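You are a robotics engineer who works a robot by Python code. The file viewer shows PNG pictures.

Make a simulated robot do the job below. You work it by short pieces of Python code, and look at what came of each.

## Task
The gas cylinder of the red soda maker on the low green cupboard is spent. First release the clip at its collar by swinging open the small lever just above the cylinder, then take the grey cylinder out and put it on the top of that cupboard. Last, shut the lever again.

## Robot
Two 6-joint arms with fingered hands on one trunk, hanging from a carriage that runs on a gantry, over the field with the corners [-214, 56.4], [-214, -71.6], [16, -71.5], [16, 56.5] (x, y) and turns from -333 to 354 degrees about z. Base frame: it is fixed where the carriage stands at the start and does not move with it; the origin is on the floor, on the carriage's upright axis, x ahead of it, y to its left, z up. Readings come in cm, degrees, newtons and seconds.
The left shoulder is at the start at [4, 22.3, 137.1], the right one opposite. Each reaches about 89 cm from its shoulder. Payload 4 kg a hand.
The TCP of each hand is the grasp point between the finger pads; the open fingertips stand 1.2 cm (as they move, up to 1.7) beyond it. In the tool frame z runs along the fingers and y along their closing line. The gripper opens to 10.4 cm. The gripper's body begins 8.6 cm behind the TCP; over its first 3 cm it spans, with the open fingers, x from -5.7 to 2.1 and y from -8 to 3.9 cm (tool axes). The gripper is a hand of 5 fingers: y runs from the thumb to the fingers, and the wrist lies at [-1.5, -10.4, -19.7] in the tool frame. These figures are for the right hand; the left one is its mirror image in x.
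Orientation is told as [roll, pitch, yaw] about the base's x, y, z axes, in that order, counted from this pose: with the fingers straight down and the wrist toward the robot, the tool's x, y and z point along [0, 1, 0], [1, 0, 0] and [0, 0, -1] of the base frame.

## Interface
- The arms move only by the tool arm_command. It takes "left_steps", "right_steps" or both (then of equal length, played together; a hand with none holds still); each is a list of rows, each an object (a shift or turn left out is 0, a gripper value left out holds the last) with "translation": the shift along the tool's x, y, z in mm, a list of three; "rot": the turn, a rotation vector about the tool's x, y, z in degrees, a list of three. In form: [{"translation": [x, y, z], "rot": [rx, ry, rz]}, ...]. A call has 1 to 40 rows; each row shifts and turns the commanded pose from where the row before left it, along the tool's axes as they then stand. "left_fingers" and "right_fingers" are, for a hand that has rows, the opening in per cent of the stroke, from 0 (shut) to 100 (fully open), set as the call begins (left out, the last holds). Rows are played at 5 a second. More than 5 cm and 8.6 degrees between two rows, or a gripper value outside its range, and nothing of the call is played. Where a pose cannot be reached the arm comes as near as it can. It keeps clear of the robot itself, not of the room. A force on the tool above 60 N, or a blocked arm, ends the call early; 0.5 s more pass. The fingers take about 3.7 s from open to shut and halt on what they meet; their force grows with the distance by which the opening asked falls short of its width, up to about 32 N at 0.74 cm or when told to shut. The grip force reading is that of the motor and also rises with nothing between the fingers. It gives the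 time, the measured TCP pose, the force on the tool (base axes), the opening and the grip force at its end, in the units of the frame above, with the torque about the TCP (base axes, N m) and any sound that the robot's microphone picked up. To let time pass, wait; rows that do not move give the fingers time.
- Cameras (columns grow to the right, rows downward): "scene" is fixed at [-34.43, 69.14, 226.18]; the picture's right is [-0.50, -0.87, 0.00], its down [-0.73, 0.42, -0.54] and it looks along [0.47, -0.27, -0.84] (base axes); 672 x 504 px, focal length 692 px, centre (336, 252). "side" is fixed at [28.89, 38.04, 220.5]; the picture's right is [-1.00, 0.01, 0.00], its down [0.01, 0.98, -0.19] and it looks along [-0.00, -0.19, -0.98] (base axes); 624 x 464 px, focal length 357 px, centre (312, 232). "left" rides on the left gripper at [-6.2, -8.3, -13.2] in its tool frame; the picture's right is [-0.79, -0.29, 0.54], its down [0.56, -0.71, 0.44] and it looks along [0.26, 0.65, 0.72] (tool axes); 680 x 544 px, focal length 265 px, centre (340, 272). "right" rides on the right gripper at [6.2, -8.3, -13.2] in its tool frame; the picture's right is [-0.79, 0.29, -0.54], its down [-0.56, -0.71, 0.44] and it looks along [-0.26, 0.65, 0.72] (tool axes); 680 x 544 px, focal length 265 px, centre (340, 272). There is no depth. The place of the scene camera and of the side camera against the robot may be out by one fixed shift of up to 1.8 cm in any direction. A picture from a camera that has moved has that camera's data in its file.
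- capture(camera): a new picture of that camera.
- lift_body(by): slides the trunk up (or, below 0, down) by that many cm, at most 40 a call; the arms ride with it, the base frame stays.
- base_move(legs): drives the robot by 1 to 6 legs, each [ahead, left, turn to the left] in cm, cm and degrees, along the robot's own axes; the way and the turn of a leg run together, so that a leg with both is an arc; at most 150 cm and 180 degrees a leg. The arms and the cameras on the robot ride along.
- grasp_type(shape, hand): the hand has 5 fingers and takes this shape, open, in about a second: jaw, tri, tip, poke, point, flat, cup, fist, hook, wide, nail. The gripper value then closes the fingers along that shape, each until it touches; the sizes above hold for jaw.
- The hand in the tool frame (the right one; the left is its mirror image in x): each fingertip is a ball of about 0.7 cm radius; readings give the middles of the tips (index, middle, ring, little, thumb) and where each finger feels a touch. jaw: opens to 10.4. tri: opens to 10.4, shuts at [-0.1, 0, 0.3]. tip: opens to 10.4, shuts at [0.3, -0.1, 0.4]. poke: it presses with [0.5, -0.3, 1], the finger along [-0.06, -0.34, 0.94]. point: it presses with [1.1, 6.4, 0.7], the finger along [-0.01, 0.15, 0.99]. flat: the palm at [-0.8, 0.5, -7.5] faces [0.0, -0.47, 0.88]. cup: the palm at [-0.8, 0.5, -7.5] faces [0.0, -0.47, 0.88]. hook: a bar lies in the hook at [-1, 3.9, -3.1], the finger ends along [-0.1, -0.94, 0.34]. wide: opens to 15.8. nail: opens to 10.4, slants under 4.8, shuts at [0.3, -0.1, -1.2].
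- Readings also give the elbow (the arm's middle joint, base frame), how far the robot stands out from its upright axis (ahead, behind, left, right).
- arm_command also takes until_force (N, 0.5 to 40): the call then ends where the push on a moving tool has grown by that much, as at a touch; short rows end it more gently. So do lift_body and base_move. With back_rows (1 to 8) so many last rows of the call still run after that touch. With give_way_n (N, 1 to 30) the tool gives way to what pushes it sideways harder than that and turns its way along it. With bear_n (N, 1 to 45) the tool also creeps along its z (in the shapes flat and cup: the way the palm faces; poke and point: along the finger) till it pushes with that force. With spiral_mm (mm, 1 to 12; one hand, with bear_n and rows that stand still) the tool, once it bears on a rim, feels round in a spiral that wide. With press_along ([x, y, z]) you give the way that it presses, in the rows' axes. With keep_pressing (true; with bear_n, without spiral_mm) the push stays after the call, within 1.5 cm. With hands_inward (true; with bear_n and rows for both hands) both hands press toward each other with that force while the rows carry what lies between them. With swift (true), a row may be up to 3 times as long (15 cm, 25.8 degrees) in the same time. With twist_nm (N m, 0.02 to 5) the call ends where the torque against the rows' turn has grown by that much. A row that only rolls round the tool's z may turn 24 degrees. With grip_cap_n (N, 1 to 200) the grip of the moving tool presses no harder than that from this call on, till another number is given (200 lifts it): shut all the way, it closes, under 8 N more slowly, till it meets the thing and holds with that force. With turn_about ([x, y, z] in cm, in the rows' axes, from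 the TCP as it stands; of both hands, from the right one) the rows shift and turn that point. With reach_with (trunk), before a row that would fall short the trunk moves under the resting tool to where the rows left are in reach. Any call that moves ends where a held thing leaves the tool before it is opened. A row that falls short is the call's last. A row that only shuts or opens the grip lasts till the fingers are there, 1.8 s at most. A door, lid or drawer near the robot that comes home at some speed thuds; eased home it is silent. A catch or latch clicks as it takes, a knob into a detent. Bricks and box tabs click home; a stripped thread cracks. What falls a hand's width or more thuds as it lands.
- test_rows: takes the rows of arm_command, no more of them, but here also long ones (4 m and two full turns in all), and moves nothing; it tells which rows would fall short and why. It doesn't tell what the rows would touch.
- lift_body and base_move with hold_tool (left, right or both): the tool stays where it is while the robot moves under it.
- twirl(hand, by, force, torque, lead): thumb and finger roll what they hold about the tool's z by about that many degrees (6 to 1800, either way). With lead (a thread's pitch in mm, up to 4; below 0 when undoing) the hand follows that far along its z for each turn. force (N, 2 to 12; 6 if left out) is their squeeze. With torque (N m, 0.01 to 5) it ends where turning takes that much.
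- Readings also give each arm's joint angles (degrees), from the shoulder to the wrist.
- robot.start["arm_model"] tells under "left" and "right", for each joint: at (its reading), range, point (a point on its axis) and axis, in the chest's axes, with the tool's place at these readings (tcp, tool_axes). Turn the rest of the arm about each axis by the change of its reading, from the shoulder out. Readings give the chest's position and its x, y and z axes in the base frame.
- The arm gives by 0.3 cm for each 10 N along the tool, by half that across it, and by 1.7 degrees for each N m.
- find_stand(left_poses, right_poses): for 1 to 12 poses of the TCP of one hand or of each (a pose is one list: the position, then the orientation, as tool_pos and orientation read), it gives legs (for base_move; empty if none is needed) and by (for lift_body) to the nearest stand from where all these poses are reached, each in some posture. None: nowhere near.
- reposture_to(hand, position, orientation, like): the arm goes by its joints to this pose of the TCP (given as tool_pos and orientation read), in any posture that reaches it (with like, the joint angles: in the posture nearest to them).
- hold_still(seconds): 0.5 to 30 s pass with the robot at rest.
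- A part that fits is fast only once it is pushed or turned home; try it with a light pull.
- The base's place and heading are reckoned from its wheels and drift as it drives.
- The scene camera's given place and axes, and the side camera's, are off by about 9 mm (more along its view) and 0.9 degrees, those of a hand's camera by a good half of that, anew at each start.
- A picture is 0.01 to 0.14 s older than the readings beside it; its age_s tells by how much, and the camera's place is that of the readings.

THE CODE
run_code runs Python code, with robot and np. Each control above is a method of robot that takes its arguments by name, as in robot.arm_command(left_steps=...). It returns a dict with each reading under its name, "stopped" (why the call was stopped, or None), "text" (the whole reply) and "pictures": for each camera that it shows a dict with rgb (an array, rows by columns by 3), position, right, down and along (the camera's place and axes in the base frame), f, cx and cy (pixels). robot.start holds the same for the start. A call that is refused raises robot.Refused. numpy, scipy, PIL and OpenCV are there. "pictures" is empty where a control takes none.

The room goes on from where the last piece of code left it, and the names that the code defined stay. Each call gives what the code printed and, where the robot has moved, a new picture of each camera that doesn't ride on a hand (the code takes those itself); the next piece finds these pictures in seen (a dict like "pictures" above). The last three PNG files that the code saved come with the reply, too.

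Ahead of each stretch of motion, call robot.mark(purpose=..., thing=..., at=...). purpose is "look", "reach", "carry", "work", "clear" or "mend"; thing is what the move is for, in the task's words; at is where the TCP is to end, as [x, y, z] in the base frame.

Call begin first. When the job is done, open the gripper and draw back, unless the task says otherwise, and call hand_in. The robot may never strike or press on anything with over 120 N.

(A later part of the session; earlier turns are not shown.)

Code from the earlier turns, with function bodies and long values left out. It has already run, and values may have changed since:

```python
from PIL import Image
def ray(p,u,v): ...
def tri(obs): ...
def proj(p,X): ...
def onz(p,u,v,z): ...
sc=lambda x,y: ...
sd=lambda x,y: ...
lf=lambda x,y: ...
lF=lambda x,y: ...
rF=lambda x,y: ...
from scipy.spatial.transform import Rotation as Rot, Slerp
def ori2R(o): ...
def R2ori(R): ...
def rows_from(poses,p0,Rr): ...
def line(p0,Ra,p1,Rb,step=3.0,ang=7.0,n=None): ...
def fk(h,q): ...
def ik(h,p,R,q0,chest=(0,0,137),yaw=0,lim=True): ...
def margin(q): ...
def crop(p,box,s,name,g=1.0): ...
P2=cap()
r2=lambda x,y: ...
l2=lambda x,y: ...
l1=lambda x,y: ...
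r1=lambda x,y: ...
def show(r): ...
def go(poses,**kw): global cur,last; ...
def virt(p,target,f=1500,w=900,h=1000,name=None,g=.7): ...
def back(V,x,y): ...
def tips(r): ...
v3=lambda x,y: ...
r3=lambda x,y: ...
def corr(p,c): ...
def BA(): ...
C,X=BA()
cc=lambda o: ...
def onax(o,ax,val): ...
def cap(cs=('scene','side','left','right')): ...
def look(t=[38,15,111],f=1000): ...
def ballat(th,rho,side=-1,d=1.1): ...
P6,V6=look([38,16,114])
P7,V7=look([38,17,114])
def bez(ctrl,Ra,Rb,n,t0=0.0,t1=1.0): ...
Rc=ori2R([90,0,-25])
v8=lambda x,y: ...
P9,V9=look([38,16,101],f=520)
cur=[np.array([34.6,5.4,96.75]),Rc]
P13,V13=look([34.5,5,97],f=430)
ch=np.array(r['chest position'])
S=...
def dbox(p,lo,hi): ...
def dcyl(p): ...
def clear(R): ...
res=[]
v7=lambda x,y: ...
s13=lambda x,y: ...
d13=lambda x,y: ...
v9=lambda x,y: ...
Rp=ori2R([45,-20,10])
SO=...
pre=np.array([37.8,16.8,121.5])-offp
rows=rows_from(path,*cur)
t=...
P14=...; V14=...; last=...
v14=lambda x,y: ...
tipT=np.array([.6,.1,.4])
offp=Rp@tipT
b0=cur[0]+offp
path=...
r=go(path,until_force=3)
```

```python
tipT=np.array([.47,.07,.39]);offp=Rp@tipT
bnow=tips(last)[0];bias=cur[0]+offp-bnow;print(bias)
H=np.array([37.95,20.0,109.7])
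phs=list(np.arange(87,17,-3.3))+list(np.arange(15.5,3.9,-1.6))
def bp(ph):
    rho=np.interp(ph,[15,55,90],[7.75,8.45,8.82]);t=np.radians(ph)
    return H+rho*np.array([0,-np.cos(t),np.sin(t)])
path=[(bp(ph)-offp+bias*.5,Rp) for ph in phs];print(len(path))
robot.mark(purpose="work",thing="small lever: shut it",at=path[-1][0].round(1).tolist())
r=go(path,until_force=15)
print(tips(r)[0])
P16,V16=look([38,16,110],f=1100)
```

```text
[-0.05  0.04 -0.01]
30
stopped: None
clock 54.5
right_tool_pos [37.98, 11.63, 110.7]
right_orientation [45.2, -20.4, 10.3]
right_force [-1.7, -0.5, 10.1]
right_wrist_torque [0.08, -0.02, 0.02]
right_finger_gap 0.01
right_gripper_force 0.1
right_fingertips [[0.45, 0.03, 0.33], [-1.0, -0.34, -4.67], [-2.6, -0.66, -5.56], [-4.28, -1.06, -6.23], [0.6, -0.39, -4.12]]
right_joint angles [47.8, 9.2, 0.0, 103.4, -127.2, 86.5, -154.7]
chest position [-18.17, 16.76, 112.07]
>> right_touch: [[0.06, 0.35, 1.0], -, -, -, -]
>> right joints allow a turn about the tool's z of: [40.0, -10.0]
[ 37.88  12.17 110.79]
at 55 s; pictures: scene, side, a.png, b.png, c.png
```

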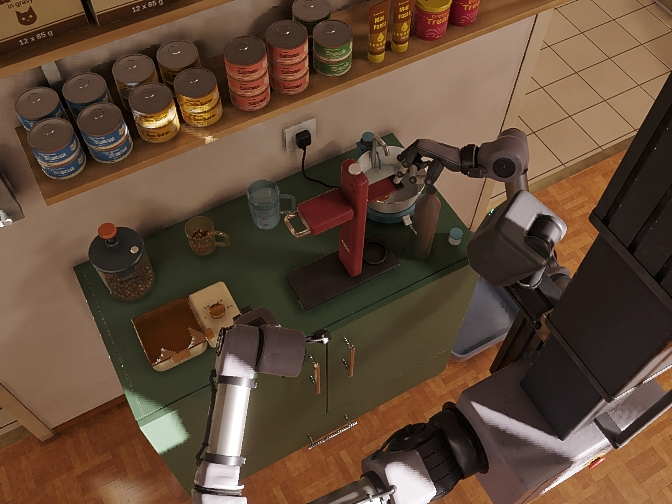

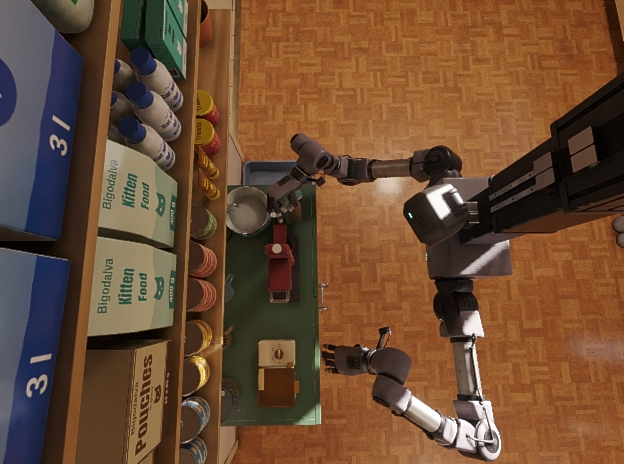

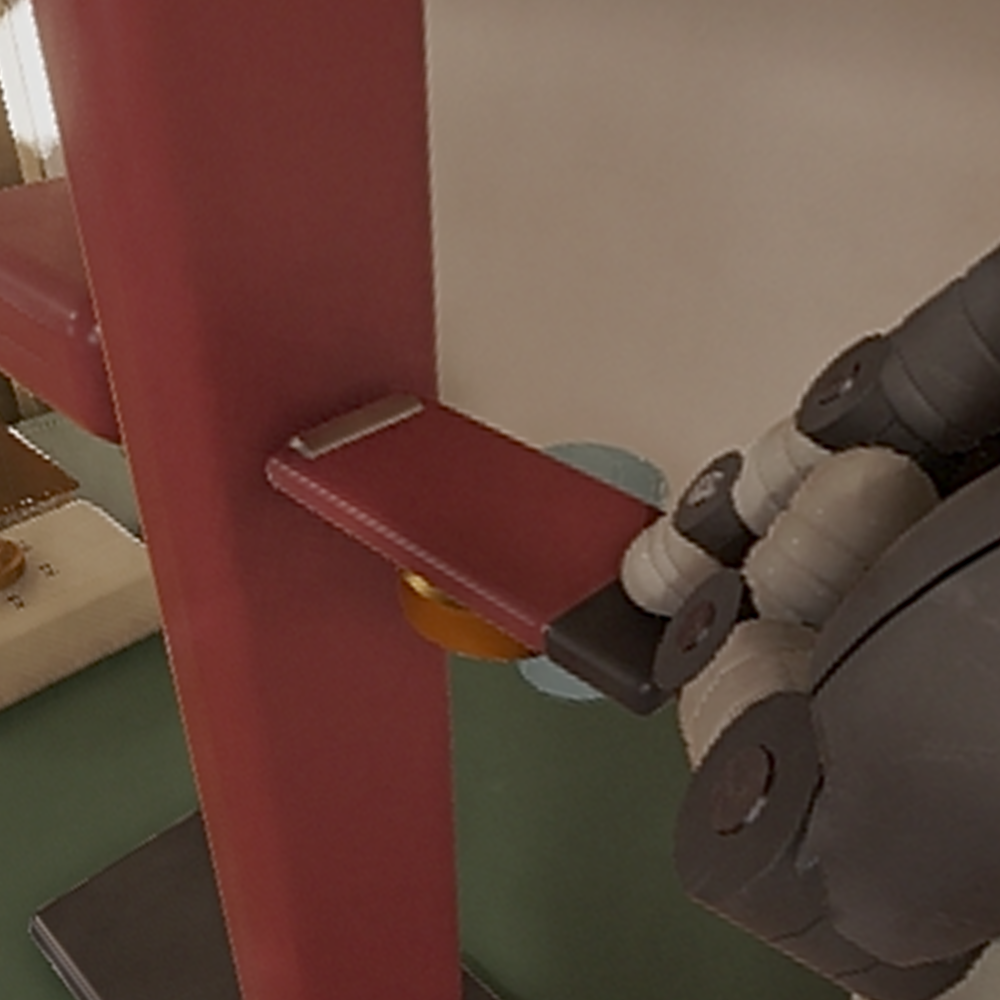

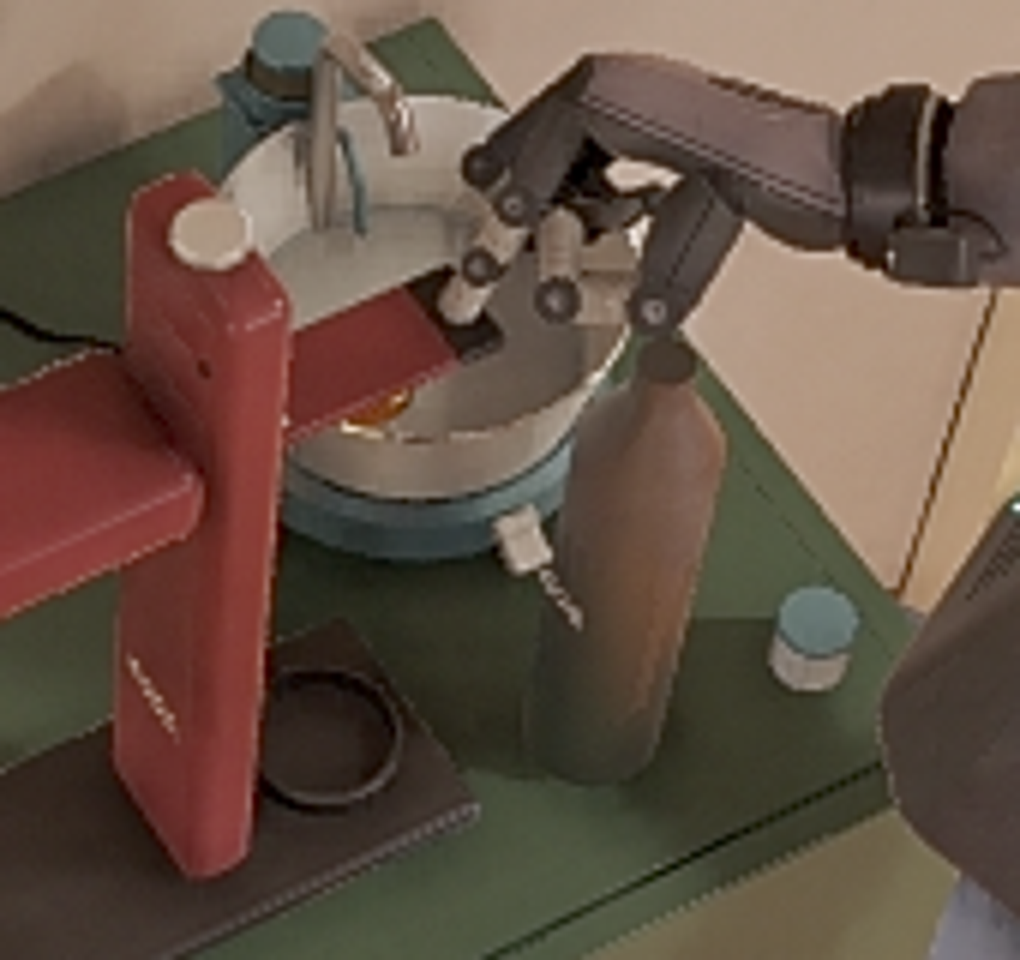

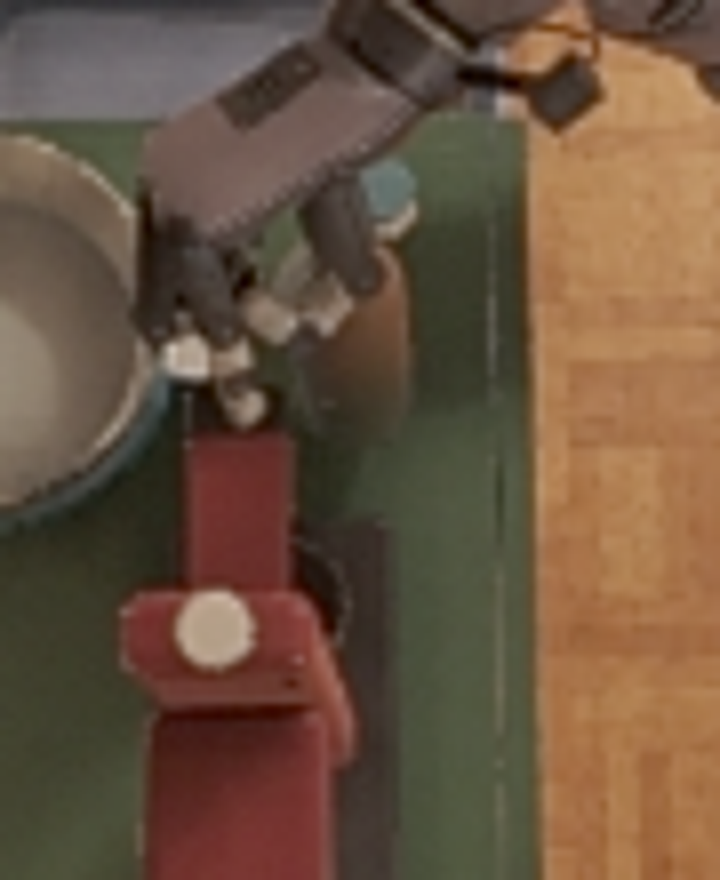

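```python
end=np.array([28,0,123.])
path=bez([cur[0],cur[0]+[0,-.3,7],[34,7,121.5],end],Rp,Rp,11)
t=robot.test_rows(right_steps=rows_from(path,*cur))['text'];print(t)
if t.startswith('every'):
    robot.mark(purpose="clear",thing="small lever",at=end.tolist())
    r=go(path)
    P17=cap()
    a=crop(P2['scene'],(330,140,470,290),4,'t.png',.7);b=crop(P17['scene'],(330,140,470,290),4,'t.png',.7)
    Image.fromarray(np.hstack([np.array(a),np.array(b)])).save('a.png')
    d=np.abs(P2['scene']['rgb'].astype(int)-P17['scene']['rgb'].astype(int))
    Image.fromarray(np.clip(d*4,0,255).astype(np.uint8)).crop((60,100,500,420)).resize((1100,800)).save('b.png')
    V17=virt(P17['right'],[37,12,101],f=750,w=1000,h=1000,name='c.png')
    Vc=corr(P17['right'],C['right'])
    for k in ('tip near','tip far','dark near'):
        u=proj(Vc,X[k]);o,dd=ray(P17['right'],*u);print(k,proj(V17,o+dd*10))
```

```text
every row is in reach
right fingertips at the last pose, as now bent (base frame): [[27.9, 0.5, 123.1], [27.5, -4.2, 125.3], [27.7, -5.9, 124.6], [27.9, -7.5, 123.9], [27.0, -2.7, 125.9]]
stopped: None
clock 57.2
right_tool_pos [28.04, -0.18, 122.92]
right_orientation [45.0, -20.0, 10.2]
right_force [-1.0, -0.5, -0.8]
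right_wrist_torque [-0.01, -0.01, 0.01]
right_finger_gap 0.01
right_gripper_force 0.1
right_fingertips [[0.49, -0.15, 0.31], [-1.0, -0.34, -4.67], [-2.6, -0.66, -5.56], [-4.28, -1.06, -6.23], [0.6, -0.39, -4.12]]
right_joint angles [62.4, 36.0, 0.0, 107.7, -100.2, 92.6, -137.8]
chest position [-18.22, 16.77, 112.05]
>> right joints allow a turn about the tool's z of: [20.0, -30.0]
tip near [497.36 395.43]
tip far [549.98 359.84]
dark near [468.01 378.6 ]
at 57 s; pictures: scene, side, a.png, b.png, c.png
```

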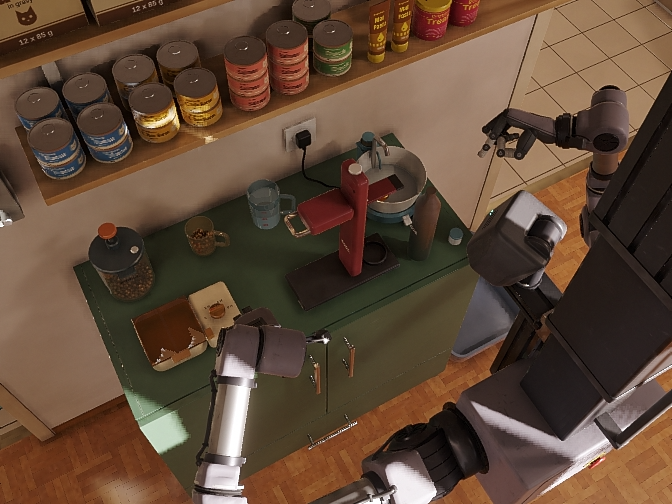

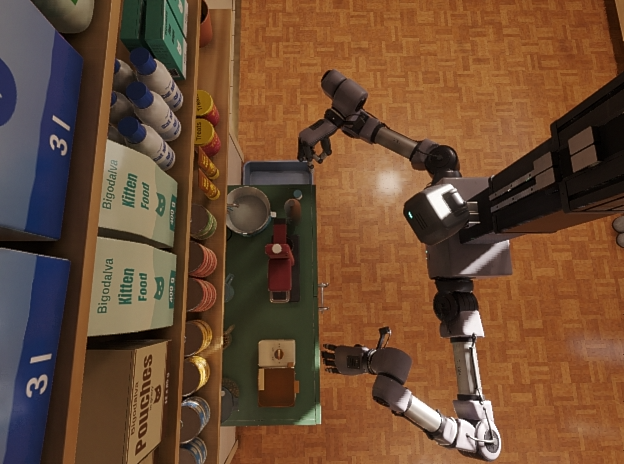

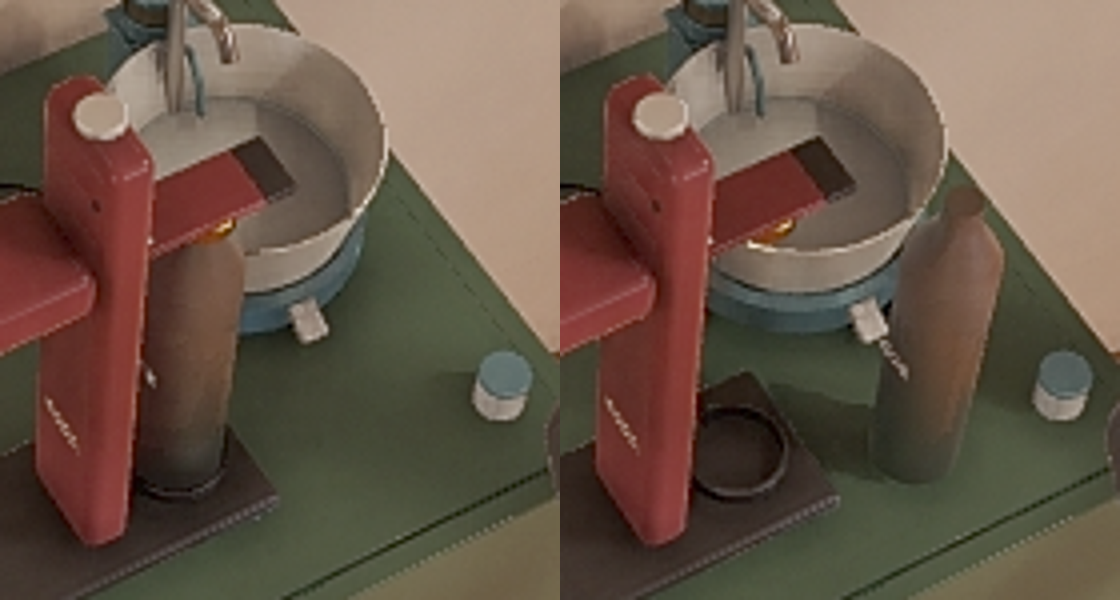

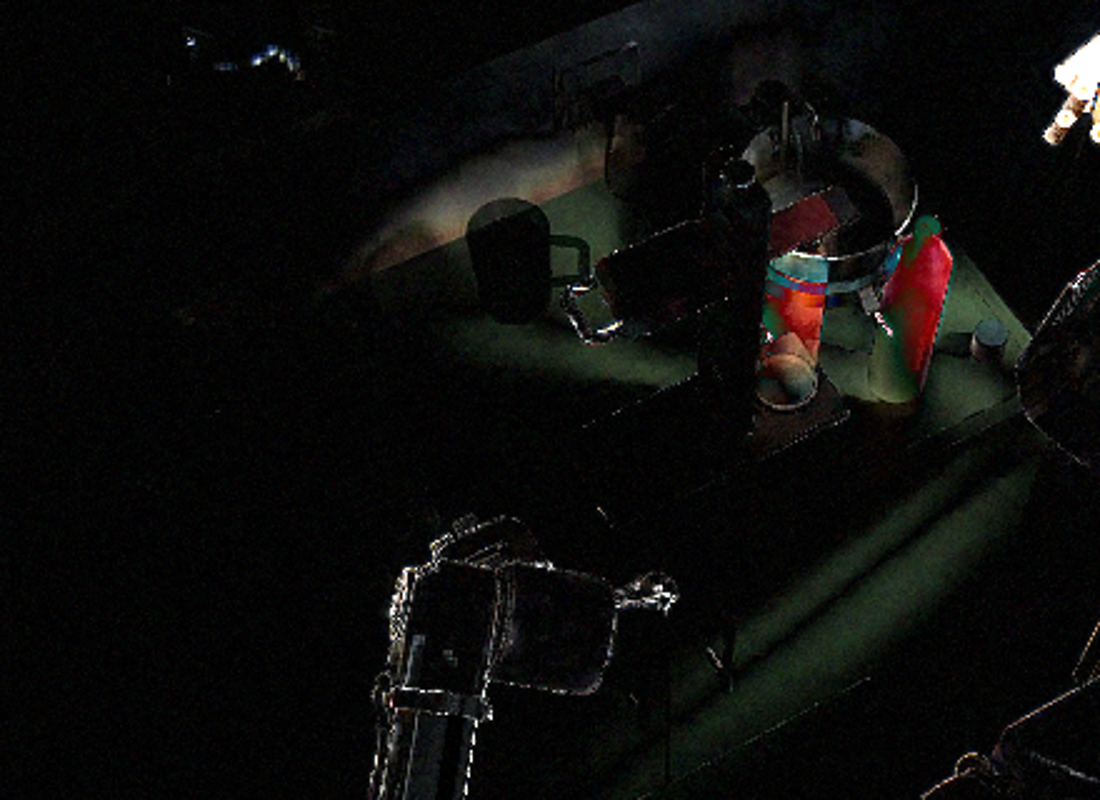

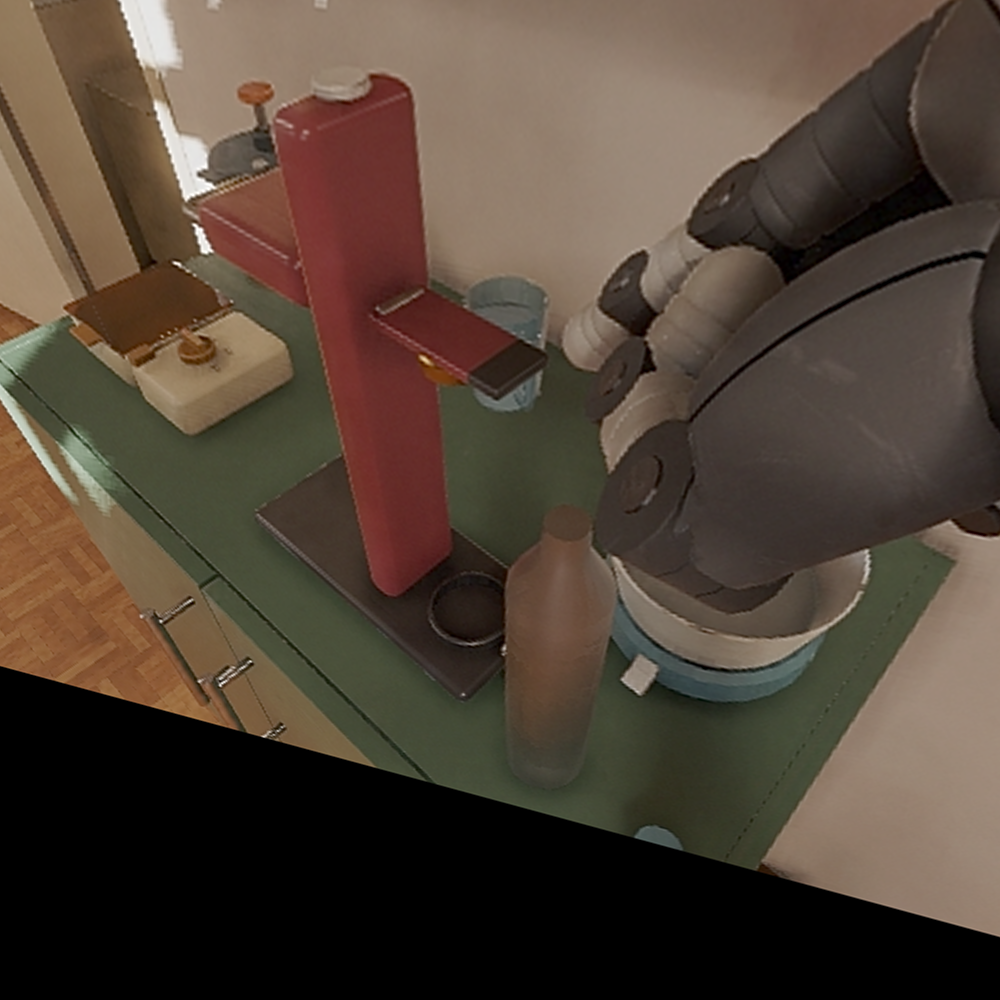

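```python
r=robot.grasp_type(shape='jaw',hand='right');show(r)
```

```text
stopped: None
clock 58.1
right_tool_pos [28.08, -0.14, 122.89]
right_orientation [45.0, -20.0, 10.3]
right_force [0.8, -0.1, 0.6]
right_wrist_torque [-0.04, -0.01, 0.02]
right_finger_gap 9.49
right_gripper_force 0.0
right_fingertips [[1.1, 5.55, 0.37], [-1.01, 5.2, 0.44], [-3.04, 5.01, 0.14], [-5.16, 4.42, -1.3], [-0.03, -5.6, 0.35]]
right_joint angles [62.4, 35.9, 0.0, 107.6, -100.2, 92.6, -137.9]
chest position [-18.21, 16.77, 112.05]
at 58 s; pictures: scene, side
```

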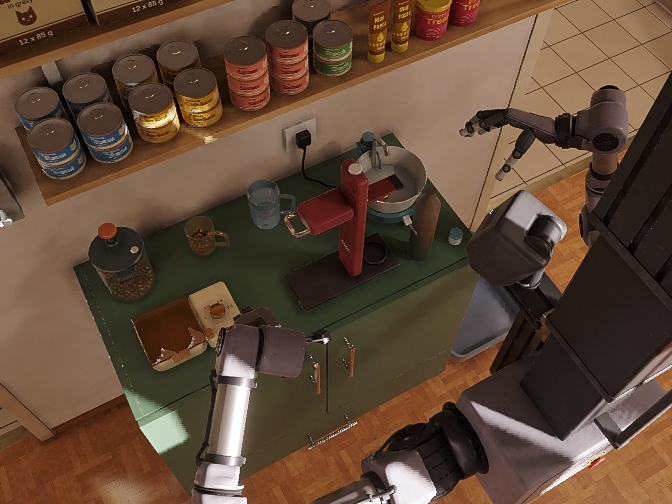

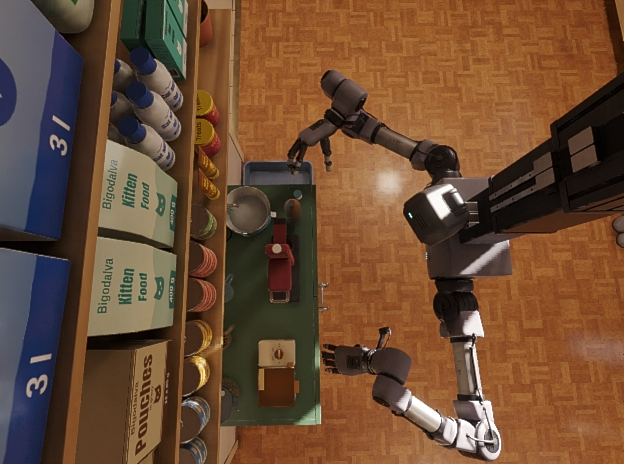

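Request:
hand_in()

```text
Handed in.
```

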